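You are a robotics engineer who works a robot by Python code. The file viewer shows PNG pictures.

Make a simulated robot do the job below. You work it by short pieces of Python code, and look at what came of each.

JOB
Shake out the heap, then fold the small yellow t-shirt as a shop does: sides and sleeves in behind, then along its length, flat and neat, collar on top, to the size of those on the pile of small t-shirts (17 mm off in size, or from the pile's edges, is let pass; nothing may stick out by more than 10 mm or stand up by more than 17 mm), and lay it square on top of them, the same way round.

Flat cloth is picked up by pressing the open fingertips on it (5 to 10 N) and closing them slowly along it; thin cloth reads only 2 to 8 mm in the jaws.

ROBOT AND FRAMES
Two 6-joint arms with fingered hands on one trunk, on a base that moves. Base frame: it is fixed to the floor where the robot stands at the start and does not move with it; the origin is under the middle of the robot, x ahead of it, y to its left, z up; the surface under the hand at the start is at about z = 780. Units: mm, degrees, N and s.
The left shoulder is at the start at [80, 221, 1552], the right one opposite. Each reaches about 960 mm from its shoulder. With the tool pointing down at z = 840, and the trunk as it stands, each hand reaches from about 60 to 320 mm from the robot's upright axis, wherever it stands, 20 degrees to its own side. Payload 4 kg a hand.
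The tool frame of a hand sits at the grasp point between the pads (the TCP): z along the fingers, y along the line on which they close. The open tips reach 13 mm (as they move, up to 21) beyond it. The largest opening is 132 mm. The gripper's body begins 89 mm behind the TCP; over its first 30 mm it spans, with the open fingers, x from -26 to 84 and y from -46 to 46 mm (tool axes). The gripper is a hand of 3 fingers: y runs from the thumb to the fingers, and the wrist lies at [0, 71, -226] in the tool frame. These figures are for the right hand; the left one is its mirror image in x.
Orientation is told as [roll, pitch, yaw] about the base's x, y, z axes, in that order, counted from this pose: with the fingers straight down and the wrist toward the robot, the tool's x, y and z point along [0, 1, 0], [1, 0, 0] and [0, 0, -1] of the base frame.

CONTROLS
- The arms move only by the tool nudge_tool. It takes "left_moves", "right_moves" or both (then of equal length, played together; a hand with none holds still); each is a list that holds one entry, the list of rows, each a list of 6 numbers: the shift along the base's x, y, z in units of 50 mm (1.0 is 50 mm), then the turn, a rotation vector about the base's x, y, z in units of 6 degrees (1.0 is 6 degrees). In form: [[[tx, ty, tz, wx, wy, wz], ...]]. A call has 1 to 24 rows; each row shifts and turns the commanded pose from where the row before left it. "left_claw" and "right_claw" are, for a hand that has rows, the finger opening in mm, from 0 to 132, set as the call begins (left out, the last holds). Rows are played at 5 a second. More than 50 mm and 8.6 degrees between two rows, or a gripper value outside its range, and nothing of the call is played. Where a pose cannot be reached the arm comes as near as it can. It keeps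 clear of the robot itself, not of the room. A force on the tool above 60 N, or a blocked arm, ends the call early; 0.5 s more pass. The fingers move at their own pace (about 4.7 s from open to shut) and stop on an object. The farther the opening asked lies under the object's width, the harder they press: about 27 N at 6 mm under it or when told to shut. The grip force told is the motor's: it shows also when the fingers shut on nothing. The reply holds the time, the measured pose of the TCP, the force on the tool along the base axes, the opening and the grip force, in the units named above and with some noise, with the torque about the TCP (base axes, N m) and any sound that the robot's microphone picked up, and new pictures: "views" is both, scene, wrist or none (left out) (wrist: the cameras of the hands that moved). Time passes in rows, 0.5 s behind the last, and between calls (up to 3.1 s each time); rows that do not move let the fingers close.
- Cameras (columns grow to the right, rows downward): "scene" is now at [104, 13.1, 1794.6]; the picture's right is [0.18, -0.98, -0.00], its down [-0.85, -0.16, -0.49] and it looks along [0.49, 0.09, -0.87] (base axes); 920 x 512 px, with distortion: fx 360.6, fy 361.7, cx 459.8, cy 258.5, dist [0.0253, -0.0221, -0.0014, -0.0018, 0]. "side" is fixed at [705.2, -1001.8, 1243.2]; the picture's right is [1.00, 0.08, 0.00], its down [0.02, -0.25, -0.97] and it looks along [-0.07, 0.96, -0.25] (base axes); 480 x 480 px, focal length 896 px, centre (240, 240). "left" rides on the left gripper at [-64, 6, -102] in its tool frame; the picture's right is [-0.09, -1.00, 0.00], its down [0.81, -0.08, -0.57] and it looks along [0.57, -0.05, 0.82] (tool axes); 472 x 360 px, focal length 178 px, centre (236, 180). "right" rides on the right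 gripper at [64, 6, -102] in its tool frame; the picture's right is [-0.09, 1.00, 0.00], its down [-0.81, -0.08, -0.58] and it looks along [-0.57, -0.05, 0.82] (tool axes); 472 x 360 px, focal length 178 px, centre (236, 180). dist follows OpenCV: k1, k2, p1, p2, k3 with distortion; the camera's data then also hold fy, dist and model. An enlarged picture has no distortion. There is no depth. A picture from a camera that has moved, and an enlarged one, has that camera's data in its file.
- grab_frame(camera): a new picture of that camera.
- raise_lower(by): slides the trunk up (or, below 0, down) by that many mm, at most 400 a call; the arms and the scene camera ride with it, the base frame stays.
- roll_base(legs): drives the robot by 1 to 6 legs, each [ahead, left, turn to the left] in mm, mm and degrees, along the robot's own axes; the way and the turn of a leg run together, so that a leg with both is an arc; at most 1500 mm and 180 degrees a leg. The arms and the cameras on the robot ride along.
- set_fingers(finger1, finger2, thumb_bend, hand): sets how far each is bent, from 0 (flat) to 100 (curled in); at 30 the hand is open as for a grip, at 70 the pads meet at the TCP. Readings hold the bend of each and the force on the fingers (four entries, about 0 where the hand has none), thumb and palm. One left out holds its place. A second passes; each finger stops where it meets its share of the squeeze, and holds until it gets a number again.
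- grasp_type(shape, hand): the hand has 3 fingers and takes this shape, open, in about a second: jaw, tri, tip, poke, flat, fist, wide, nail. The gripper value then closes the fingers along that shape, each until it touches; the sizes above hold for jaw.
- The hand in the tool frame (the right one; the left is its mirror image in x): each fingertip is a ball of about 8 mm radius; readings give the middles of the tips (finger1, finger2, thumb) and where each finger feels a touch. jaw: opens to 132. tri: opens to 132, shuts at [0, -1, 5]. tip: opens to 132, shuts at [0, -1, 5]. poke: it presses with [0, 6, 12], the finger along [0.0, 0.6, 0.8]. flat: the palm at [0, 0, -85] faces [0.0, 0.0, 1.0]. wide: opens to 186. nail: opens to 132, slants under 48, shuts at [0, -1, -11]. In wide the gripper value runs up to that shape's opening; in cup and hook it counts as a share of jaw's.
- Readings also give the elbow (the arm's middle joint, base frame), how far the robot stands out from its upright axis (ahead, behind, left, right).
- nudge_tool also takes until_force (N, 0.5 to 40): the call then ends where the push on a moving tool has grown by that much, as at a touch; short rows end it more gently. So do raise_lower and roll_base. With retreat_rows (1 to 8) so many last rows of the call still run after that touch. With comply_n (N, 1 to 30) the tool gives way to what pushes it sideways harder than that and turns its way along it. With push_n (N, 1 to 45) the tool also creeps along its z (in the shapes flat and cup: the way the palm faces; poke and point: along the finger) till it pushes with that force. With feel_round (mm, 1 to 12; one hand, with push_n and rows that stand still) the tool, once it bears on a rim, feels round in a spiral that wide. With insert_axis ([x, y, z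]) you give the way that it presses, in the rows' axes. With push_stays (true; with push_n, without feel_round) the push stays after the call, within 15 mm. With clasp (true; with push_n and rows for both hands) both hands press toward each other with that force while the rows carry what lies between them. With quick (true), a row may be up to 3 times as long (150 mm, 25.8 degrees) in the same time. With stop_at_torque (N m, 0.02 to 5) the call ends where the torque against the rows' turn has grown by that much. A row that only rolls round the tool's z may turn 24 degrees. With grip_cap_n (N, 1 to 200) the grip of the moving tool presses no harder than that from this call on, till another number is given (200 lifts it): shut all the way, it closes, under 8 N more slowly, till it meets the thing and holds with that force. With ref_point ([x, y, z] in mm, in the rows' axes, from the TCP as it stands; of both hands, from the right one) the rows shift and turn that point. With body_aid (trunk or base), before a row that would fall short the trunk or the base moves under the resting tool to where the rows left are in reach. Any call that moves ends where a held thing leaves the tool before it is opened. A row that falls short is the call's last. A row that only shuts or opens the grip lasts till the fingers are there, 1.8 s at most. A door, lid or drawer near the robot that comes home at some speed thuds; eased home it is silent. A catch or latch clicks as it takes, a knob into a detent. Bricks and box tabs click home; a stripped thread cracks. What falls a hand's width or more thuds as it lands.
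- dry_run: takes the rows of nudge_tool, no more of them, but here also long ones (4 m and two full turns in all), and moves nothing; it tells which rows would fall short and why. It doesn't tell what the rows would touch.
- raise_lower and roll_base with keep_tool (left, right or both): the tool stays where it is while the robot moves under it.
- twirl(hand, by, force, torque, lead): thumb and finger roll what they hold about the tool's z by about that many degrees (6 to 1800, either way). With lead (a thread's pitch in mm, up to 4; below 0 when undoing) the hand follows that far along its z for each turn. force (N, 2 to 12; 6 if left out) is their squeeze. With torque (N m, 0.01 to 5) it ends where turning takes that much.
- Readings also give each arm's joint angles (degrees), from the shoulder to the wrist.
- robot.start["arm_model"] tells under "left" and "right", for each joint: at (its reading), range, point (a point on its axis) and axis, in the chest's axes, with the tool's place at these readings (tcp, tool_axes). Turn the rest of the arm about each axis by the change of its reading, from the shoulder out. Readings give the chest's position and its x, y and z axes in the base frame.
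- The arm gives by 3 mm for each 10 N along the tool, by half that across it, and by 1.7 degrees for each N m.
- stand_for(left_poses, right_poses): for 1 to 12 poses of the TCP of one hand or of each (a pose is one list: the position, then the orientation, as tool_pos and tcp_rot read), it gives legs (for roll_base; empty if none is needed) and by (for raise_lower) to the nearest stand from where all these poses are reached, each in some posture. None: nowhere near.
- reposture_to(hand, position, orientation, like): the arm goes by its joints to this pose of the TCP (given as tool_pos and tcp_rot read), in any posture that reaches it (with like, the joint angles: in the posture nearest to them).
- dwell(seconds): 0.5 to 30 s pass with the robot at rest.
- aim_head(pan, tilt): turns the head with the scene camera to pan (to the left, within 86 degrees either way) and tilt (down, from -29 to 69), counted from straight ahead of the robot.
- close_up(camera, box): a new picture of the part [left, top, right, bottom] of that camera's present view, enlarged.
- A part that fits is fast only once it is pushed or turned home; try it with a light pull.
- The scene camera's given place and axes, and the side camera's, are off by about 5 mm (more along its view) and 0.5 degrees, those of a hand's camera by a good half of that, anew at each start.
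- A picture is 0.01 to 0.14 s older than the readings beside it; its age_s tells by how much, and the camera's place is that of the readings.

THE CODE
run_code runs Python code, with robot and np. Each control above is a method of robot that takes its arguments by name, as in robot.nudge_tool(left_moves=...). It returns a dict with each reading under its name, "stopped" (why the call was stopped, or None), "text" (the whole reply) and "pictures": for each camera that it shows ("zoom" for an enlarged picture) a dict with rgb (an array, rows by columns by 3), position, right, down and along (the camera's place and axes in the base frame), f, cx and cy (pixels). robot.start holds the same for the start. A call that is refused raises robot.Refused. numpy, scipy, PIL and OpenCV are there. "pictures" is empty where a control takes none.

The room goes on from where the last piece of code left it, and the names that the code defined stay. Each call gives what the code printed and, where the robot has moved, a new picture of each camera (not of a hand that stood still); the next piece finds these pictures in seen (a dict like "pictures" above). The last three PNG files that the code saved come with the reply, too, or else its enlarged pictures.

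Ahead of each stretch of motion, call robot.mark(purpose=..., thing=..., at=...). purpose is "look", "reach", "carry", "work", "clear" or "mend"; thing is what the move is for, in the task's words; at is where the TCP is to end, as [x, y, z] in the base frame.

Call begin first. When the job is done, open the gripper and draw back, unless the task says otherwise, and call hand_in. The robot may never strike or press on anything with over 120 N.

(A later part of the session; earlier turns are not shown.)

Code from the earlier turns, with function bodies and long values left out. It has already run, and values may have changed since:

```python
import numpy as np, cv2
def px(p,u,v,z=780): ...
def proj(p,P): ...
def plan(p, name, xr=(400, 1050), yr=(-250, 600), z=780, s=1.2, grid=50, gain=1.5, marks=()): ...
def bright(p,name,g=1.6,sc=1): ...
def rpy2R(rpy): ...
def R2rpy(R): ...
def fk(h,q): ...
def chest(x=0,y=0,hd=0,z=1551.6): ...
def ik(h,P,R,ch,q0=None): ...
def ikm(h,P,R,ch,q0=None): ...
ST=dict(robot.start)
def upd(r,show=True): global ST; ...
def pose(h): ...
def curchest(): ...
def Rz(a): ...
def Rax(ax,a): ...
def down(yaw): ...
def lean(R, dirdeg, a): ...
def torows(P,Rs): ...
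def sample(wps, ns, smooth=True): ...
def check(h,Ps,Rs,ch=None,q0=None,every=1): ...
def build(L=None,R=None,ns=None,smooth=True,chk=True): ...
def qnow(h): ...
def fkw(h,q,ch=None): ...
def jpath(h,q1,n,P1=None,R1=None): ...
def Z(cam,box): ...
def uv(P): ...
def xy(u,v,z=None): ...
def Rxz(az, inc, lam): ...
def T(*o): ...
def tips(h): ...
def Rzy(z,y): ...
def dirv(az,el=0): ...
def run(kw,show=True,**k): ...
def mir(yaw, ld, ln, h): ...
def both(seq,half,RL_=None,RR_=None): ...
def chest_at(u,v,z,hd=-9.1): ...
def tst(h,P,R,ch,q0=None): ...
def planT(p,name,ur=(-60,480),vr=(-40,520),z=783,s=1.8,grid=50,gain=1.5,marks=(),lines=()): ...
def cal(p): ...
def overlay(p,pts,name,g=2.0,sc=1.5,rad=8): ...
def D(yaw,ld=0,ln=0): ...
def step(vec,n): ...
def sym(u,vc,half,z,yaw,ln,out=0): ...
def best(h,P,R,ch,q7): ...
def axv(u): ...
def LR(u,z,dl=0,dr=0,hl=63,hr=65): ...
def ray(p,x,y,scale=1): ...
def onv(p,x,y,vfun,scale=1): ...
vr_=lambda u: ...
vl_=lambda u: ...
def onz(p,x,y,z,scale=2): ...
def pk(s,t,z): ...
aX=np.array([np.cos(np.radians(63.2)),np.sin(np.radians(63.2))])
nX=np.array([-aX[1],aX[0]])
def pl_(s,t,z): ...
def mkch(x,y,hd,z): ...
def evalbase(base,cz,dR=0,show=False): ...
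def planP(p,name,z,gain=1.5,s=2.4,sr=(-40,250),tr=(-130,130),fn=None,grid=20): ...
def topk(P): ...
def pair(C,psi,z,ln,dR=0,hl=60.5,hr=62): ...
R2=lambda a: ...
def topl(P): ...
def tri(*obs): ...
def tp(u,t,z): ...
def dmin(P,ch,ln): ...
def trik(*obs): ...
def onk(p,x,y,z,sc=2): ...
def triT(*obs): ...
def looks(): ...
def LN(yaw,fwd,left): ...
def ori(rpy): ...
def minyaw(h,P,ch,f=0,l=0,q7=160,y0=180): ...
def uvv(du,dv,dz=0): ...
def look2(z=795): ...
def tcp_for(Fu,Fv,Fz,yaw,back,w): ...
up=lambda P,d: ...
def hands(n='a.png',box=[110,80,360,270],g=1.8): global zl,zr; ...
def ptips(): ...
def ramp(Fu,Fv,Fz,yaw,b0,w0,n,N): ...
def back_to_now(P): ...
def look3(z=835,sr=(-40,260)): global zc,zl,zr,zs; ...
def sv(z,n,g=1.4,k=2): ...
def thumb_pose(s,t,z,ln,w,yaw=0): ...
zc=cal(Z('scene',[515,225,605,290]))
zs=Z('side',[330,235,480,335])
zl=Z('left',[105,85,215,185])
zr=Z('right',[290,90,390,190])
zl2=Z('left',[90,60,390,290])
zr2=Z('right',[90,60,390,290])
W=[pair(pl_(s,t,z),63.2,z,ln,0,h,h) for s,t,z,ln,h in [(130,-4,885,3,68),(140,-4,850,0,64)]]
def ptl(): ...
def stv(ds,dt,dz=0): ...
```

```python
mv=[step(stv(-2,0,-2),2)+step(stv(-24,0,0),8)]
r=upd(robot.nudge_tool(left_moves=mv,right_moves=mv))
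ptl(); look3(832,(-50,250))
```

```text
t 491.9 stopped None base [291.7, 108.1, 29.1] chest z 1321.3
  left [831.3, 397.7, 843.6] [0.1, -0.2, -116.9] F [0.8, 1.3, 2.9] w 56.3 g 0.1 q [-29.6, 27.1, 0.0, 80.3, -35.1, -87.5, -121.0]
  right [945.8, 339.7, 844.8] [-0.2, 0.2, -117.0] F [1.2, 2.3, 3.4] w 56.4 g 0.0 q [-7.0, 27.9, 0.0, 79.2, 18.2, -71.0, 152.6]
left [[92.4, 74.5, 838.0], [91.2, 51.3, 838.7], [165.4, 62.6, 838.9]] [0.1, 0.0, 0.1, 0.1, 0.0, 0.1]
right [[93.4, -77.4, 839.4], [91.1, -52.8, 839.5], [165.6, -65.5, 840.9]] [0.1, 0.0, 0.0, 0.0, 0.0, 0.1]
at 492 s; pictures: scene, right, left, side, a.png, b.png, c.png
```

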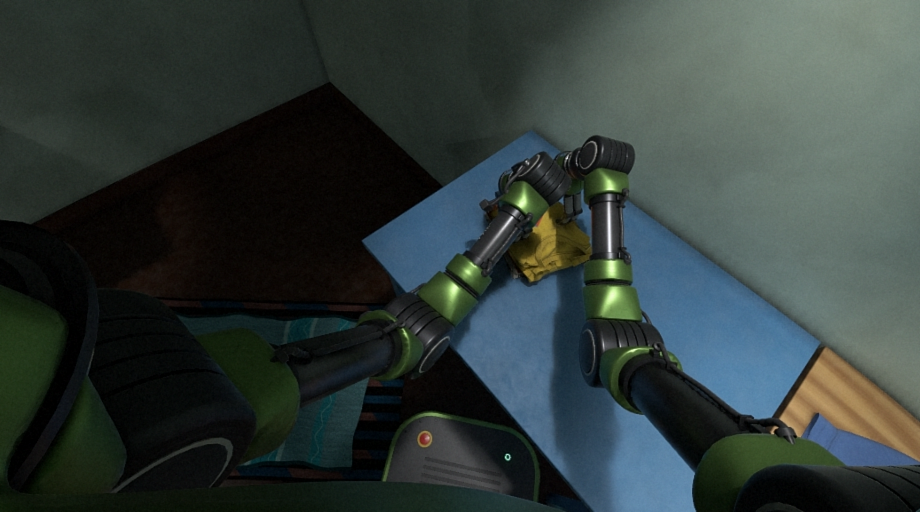

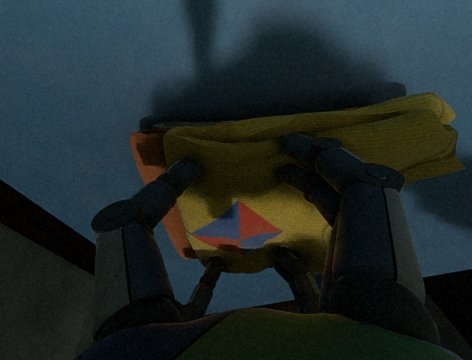

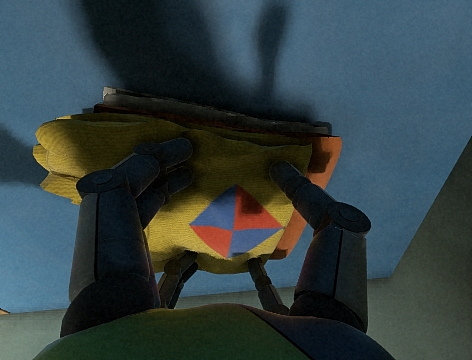

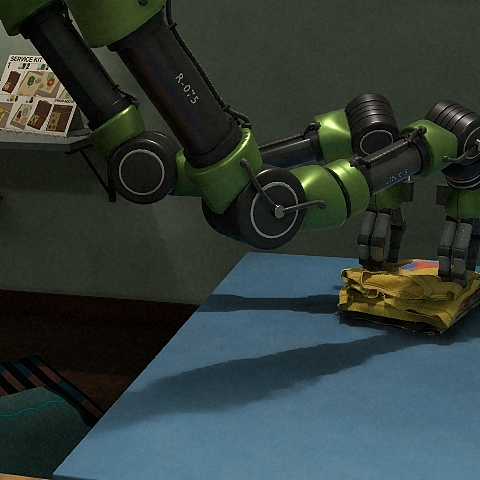

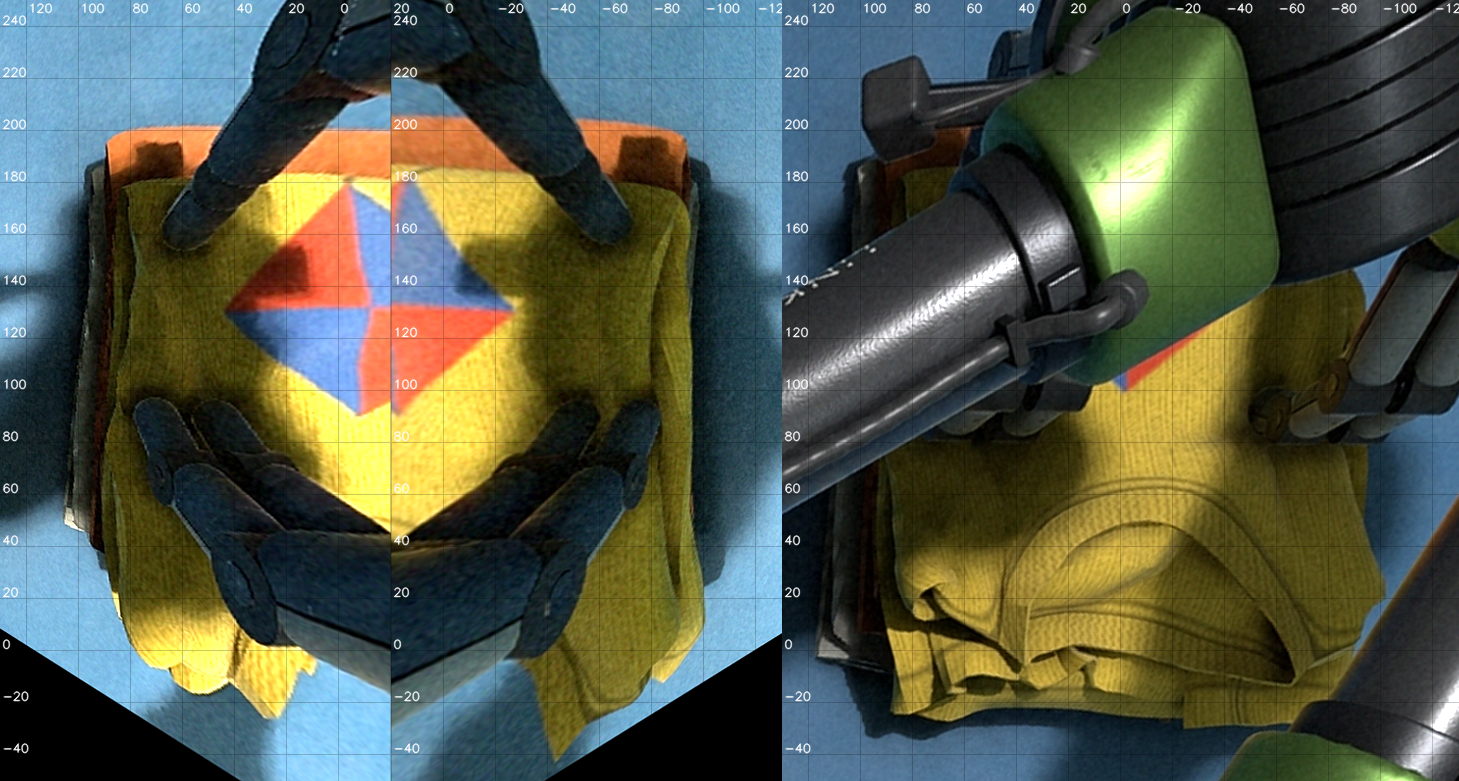

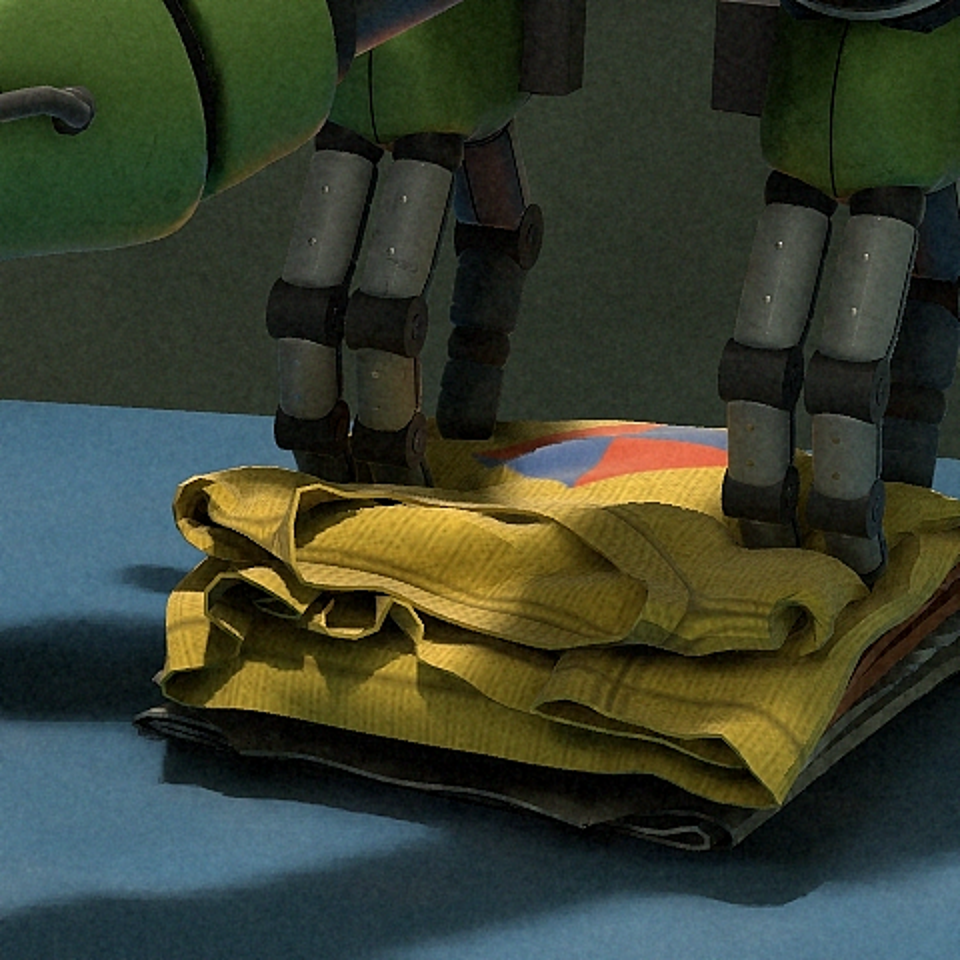

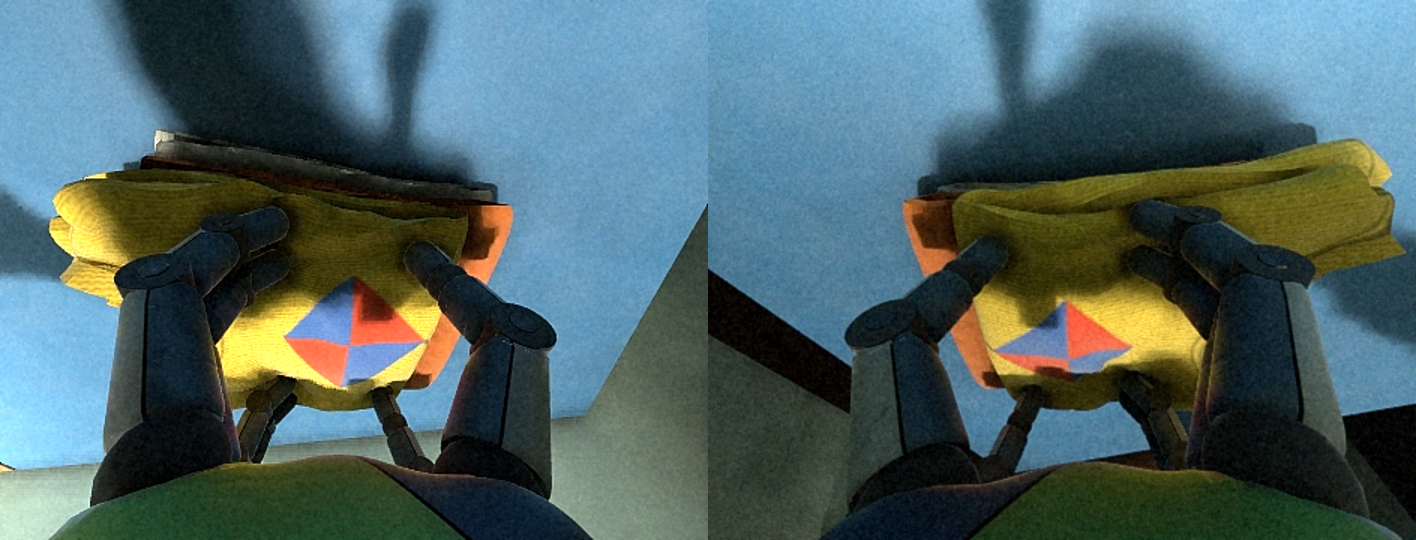

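```python
mv=[step(stv(42,1.5,0.3),12)]
r=upd(robot.nudge_tool(left_moves=mv,right_moves=mv))
ptl(); look3(832,(-50,250))
```

```text
t 495.1 stopped None base [291.7, 108.1, 29.1] chest z 1321.3
  left [848.7, 434.6, 843.5] [0.0, -0.3, -116.9] F [-0.6, -2.0, 1.2] w 35.9 g 0.2 q [-25.7, 30.1, 0.0, 75.4, -33.8, -83.9, -123.1]
  right [962.9, 376.3, 844.5] [-0.2, -0.1, -116.9] F [-0.6, -1.9, 2.2] w 55.3 g 0.0 q [-9.0, 34.2, 0.0, 68.7, 17.4, -66.7, 153.2]
left [[144.1, 76.6, 838.2], [138.0, 51.6, 838.1], [193.5, 65.0, 839.3]] [0.1, 0.0, 0.0, 0.1, 0.1, 0.0]
right [[133.8, -76.3, 839.3], [132.6, -51.7, 838.6], [205.9, -64.2, 840.4]] [0.1, 0.0, 0.0, 0.0, 0.1, 0.0]
at 496 s; pictures: scene, right, left, side, a.png, b.png, c.png
```

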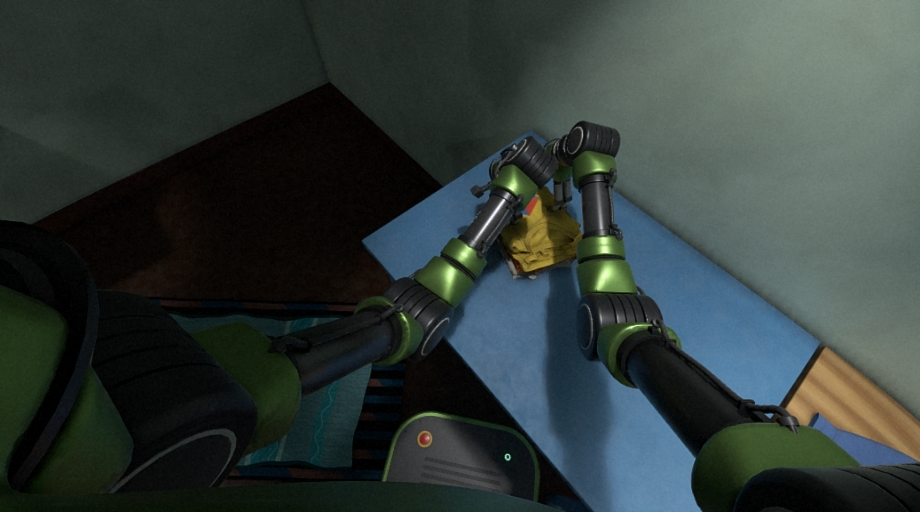

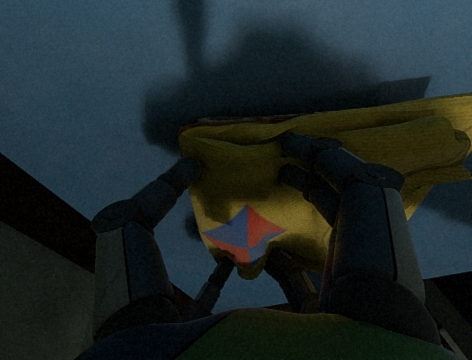

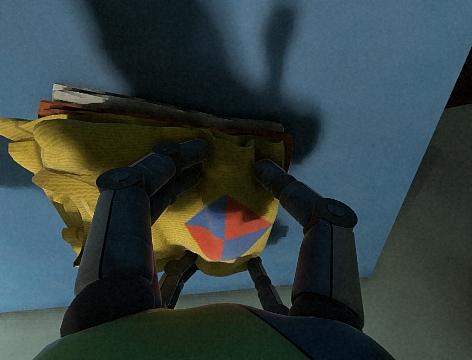

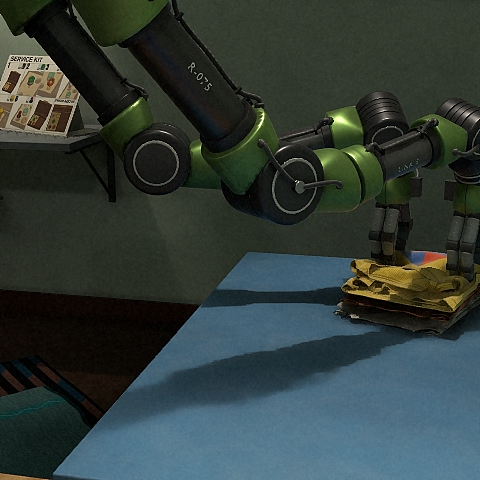

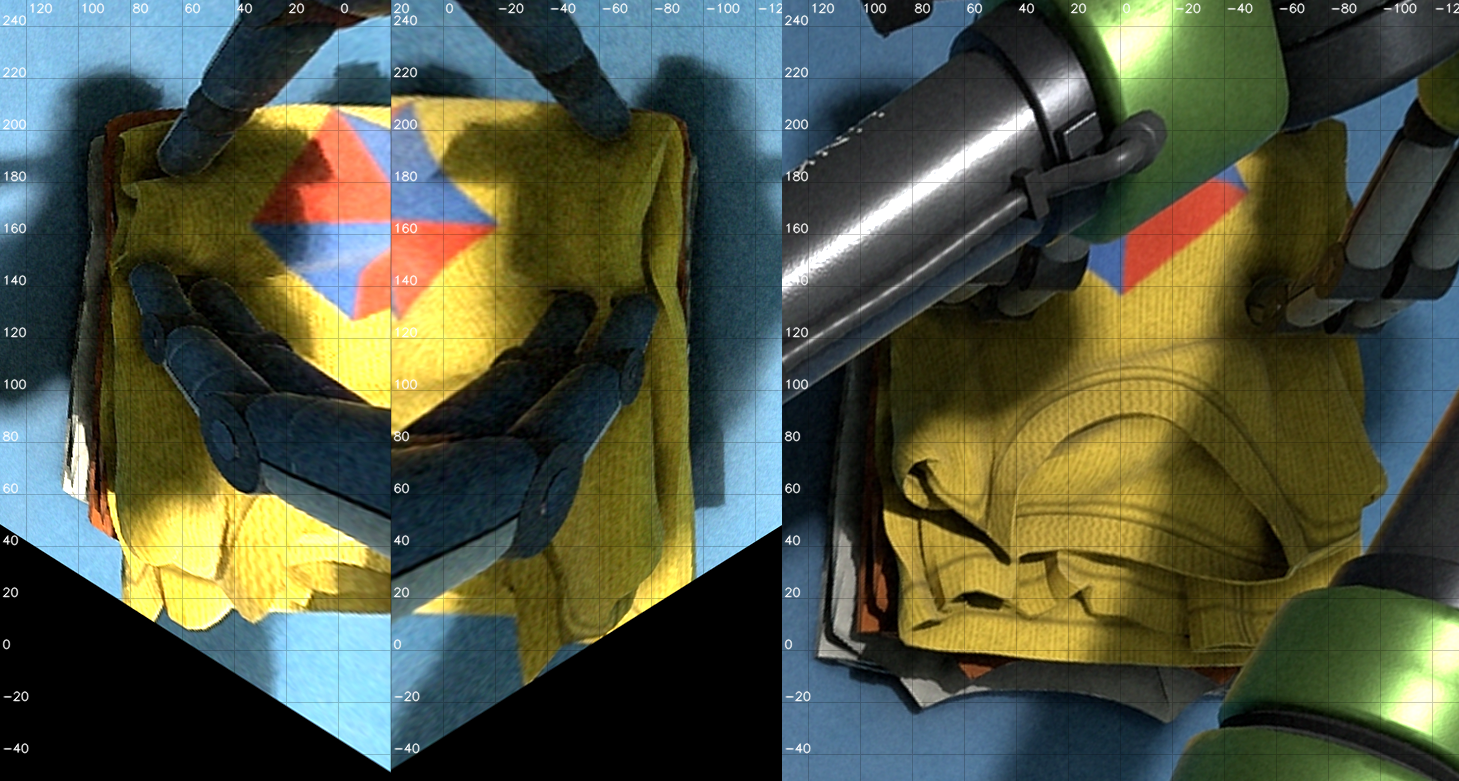

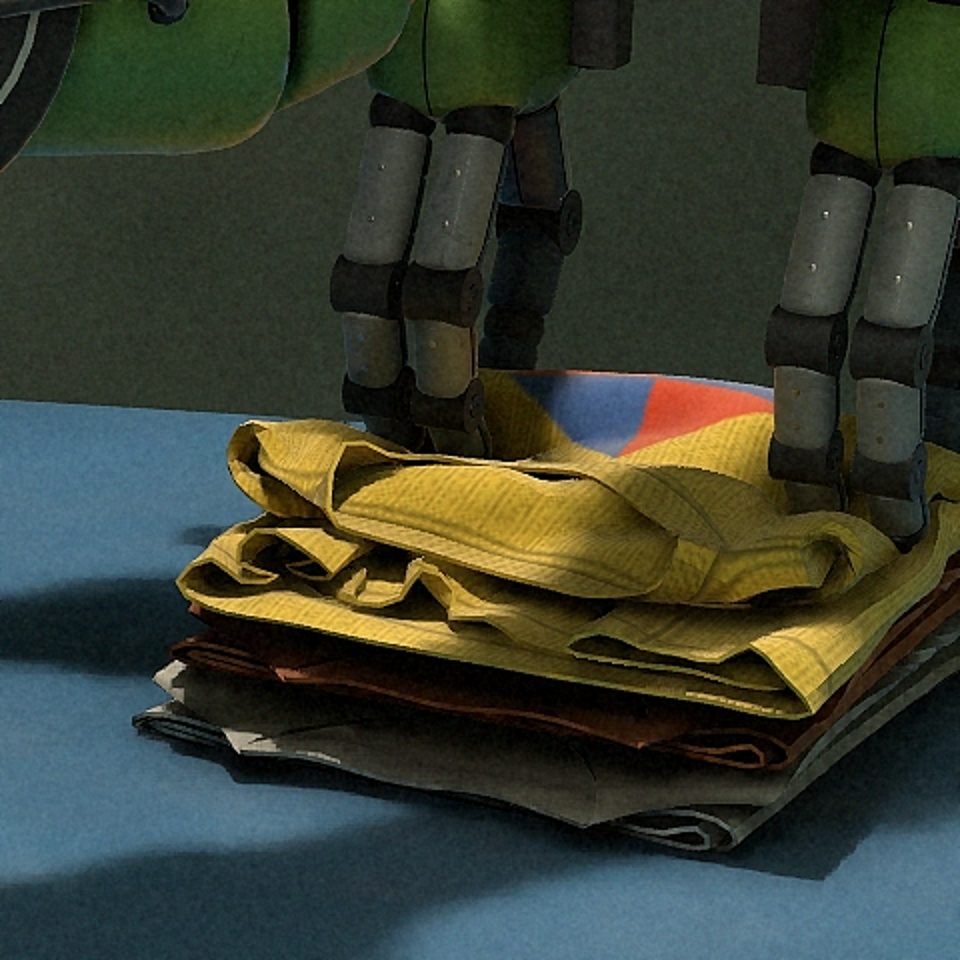

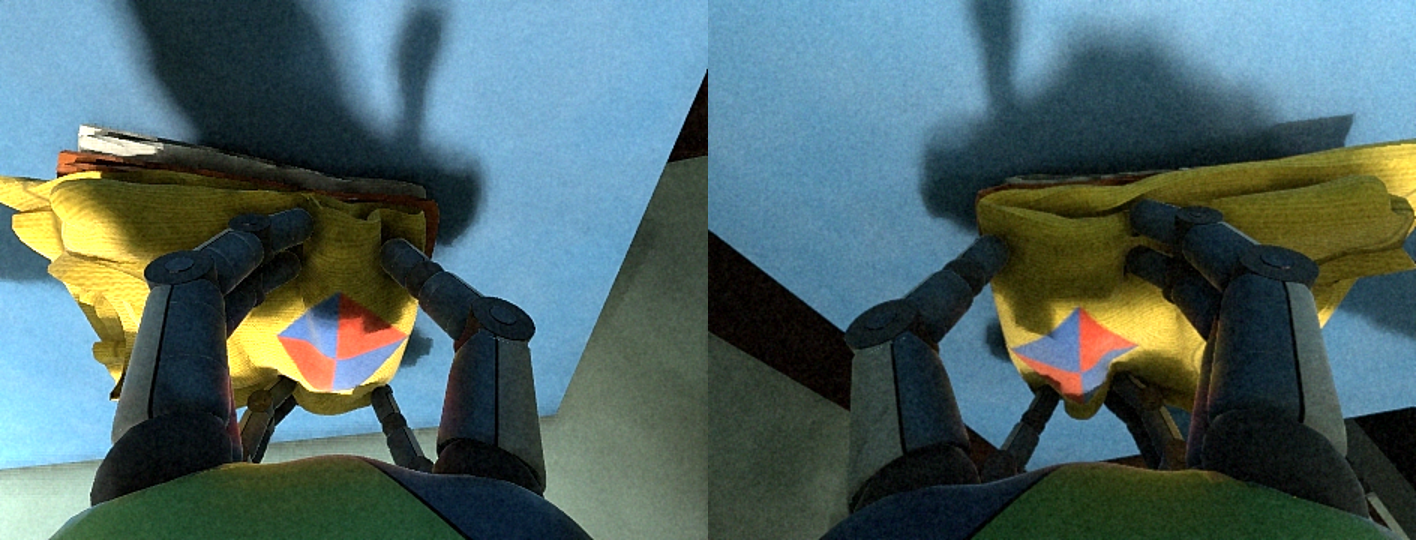

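```python
mvL=[step(stv(12,0,0.5),4)+step(stv(22,0.5,-1.5),7)]
mvR=[step(stv(10,0,0),4)+step(stv(18,0.5,-1),7)]
r=upd(robot.nudge_tool(left_moves=mvL,right_moves=mvR,left_claw=62,right_claw=62))
ptl(); look3(832,(-50,270))
```

```text
t 498.7 stopped None base [291.7, 108.1, 29.1] chest z 1321.3
  left [864.0, 465.6, 842.6] [0.0, -0.4, -117.0] F [-1.4, -2.5, 3.0] w 48.3 g 0.5 q [-22.7, 33.2, 0.0, 70.1, -32.7, -80.5, -124.3]
  right [975.0, 401.3, 843.9] [-0.2, -0.1, -116.9] F [-0.1, -1.6, 2.8] w 61.4 g 0.1 q [-10.1, 39.0, 0.0, 60.3, 17.1, -62.9, 153.2]
left [[174.9, 77.2, 838.2], [166.7, 52.3, 837.4], [235.4, 63.8, 839.7]] [0.0, 0.1, 0.0, 0.0, 0.0, 0.0]
right [[158.4, -75.7, 839.5], [157.7, -51.8, 839.0], [235.6, -63.0, 838.8]] [0.0, 0.1, 0.0, 0.0, 0.1, 0.1]
at 500 s; pictures: scene, right, left, side, a.png, b.png, c.png
```

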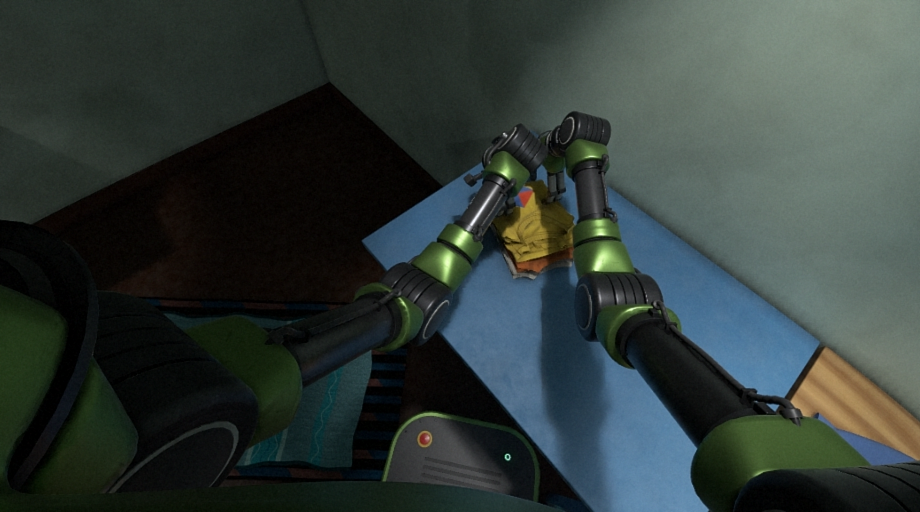

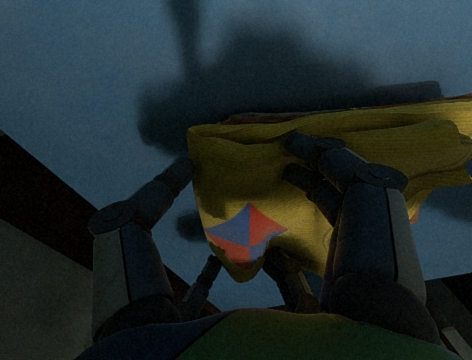

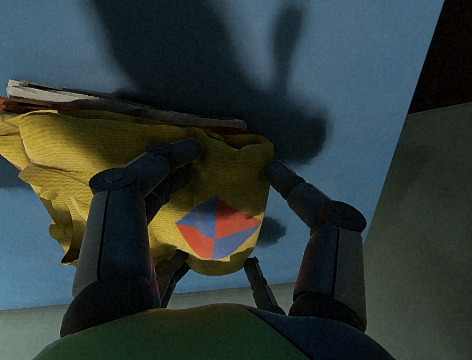

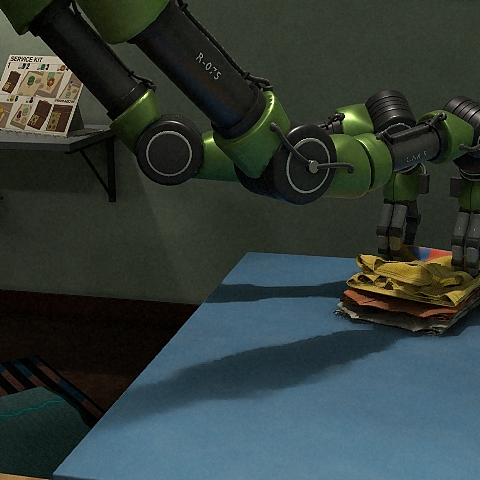

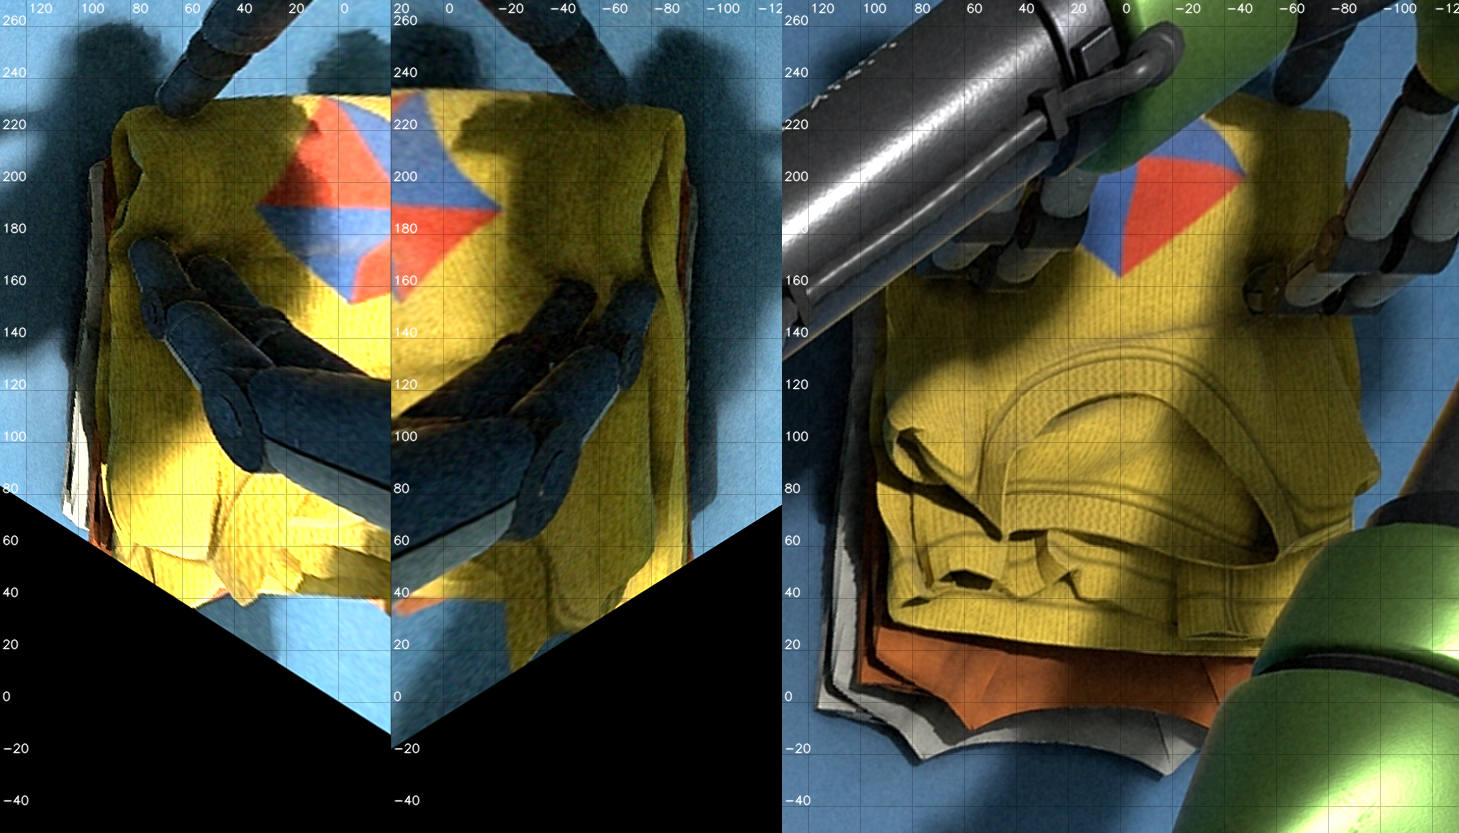

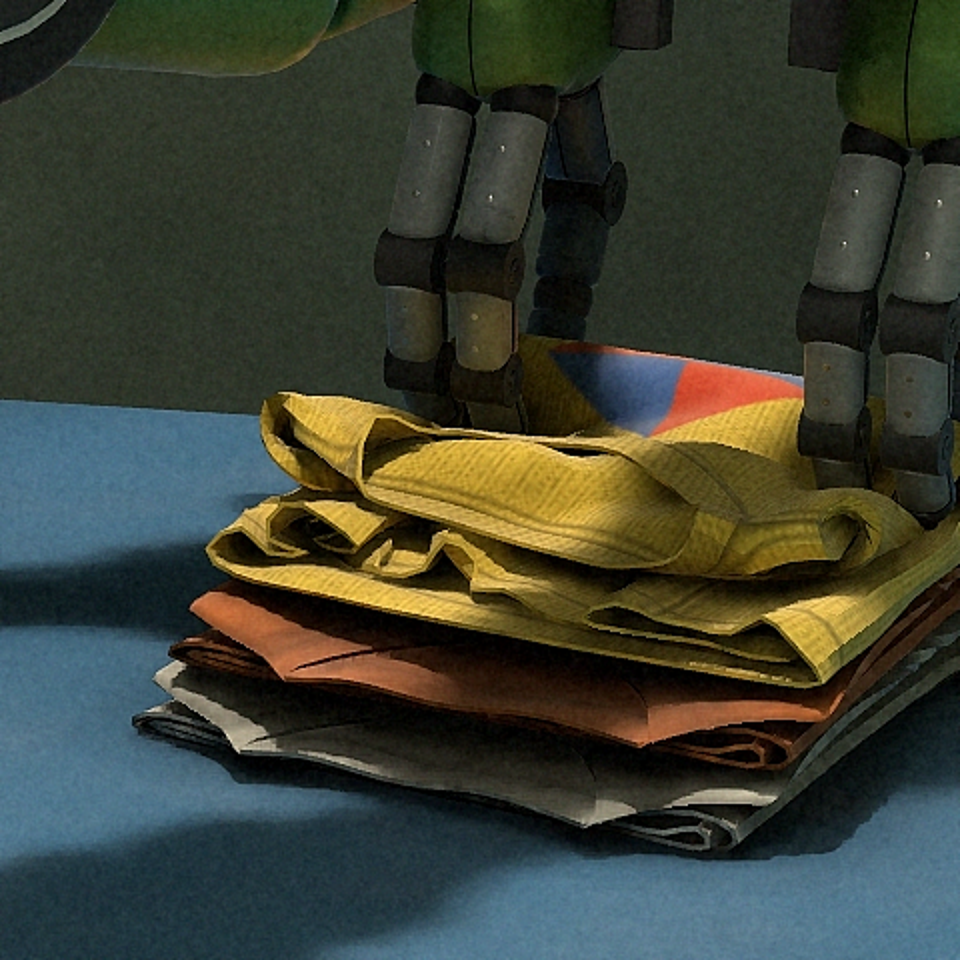

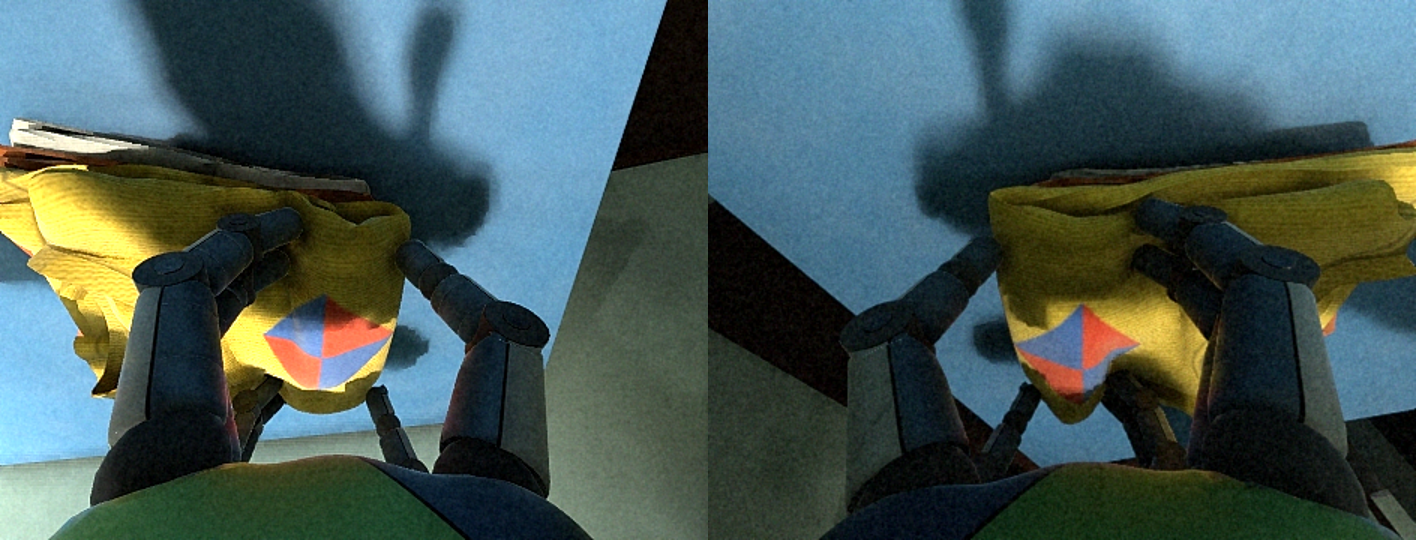

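```python
print(ptl())
```

```text
left [[174.9, 77.2, 838.2], [166.7, 52.3, 837.4], [235.4, 63.8, 839.7]] [0.0, 0.1, 0.0, 0.0, 0.0, 0.0]
right [[158.4, -75.7, 839.5], [157.7, -51.8, 839.0], [235.6, -63.0, 838.8]] [0.0, 0.1, 0.0, 0.0, 0.1, 0.1]
None
at 500 s; pictures: none, as the robot has not moved
```

```python
look3(838)
print(ST['text'][:1500])
```

```text
clock: 498.7
left_tool_pos: [864.0, 465.6, 842.6]
left_tcp_rot: [0.0, -0.4, -117.0]
left_contact_force: [-1.4, -2.5, 3.0]
left_torque: [-0.1, -0.1, -0.01]
left_width: 48.3
left_grasp_force: 0.5
left_shape: jaw
left_bend: [57.0, 53.0, 56.0]
left_finger forces: [0.0, 0.1, 0.0, 0.0, 0.0, 0.0]
left_fingertips: [[-12.7, 29.0, 4.6], [12.2, 37.1, 5.5], [0.5, -31.6, 2.7]]
left_joint angles: [-22.7, 33.2, 0.0, 70.1, -32.7, -80.5, -124.3]
left_elbow: [491.0, 366.0, 1029.0]
right_tool_pos: [975.0, 401.3, 843.9]
right_tcp_rot: [-0.2, -0.1, -116.9]
right_contact_force: [-0.1, -1.6, 2.8]
right_torque: [-0.07, 0.1, 0.03]
right_width: 61.4
right_grasp_force: 0.1
right_shape: jaw
right_bend: [52.0, 51.0, 51.0]
right_finger forces: [0.0, 0.1, 0.0, 0.0, 0.1, 0.1]
right_fingertips: [[12.1, 38.1, 4.4], [-11.8, 38.8, 5.0], [-0.7, -39.1, 5.0]]
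right_joint angles: [-10.1, 39.0, 0.0, 60.3, 17.1, -62.9, 153.2]
right_elbow: [674.0, 121.0, 1054.0]
left joints allow a turn about the tool's z of: [40.0, -40.0]
right joints allow a turn about the tool's z of: [10.0, -60.0]
trunk travel left (down, up): [-574.0, 266.0]
robot x, y, heading: [291.7, 108.1, 29.1]
stands out: [810.0, 290.0, 310.0, 300.0]
chest position: [294.9, 108.7, 1321.3]
chest axes: [[0.8748, 0.4846, -0.0025], [-0.4846, 0.8748, 0.0006], [0.0024, 0.0007, 1.0]]
head pan, tilt: [10.6, 60.2]
at 500 s; pictures: a.png, b.png, c.png
```

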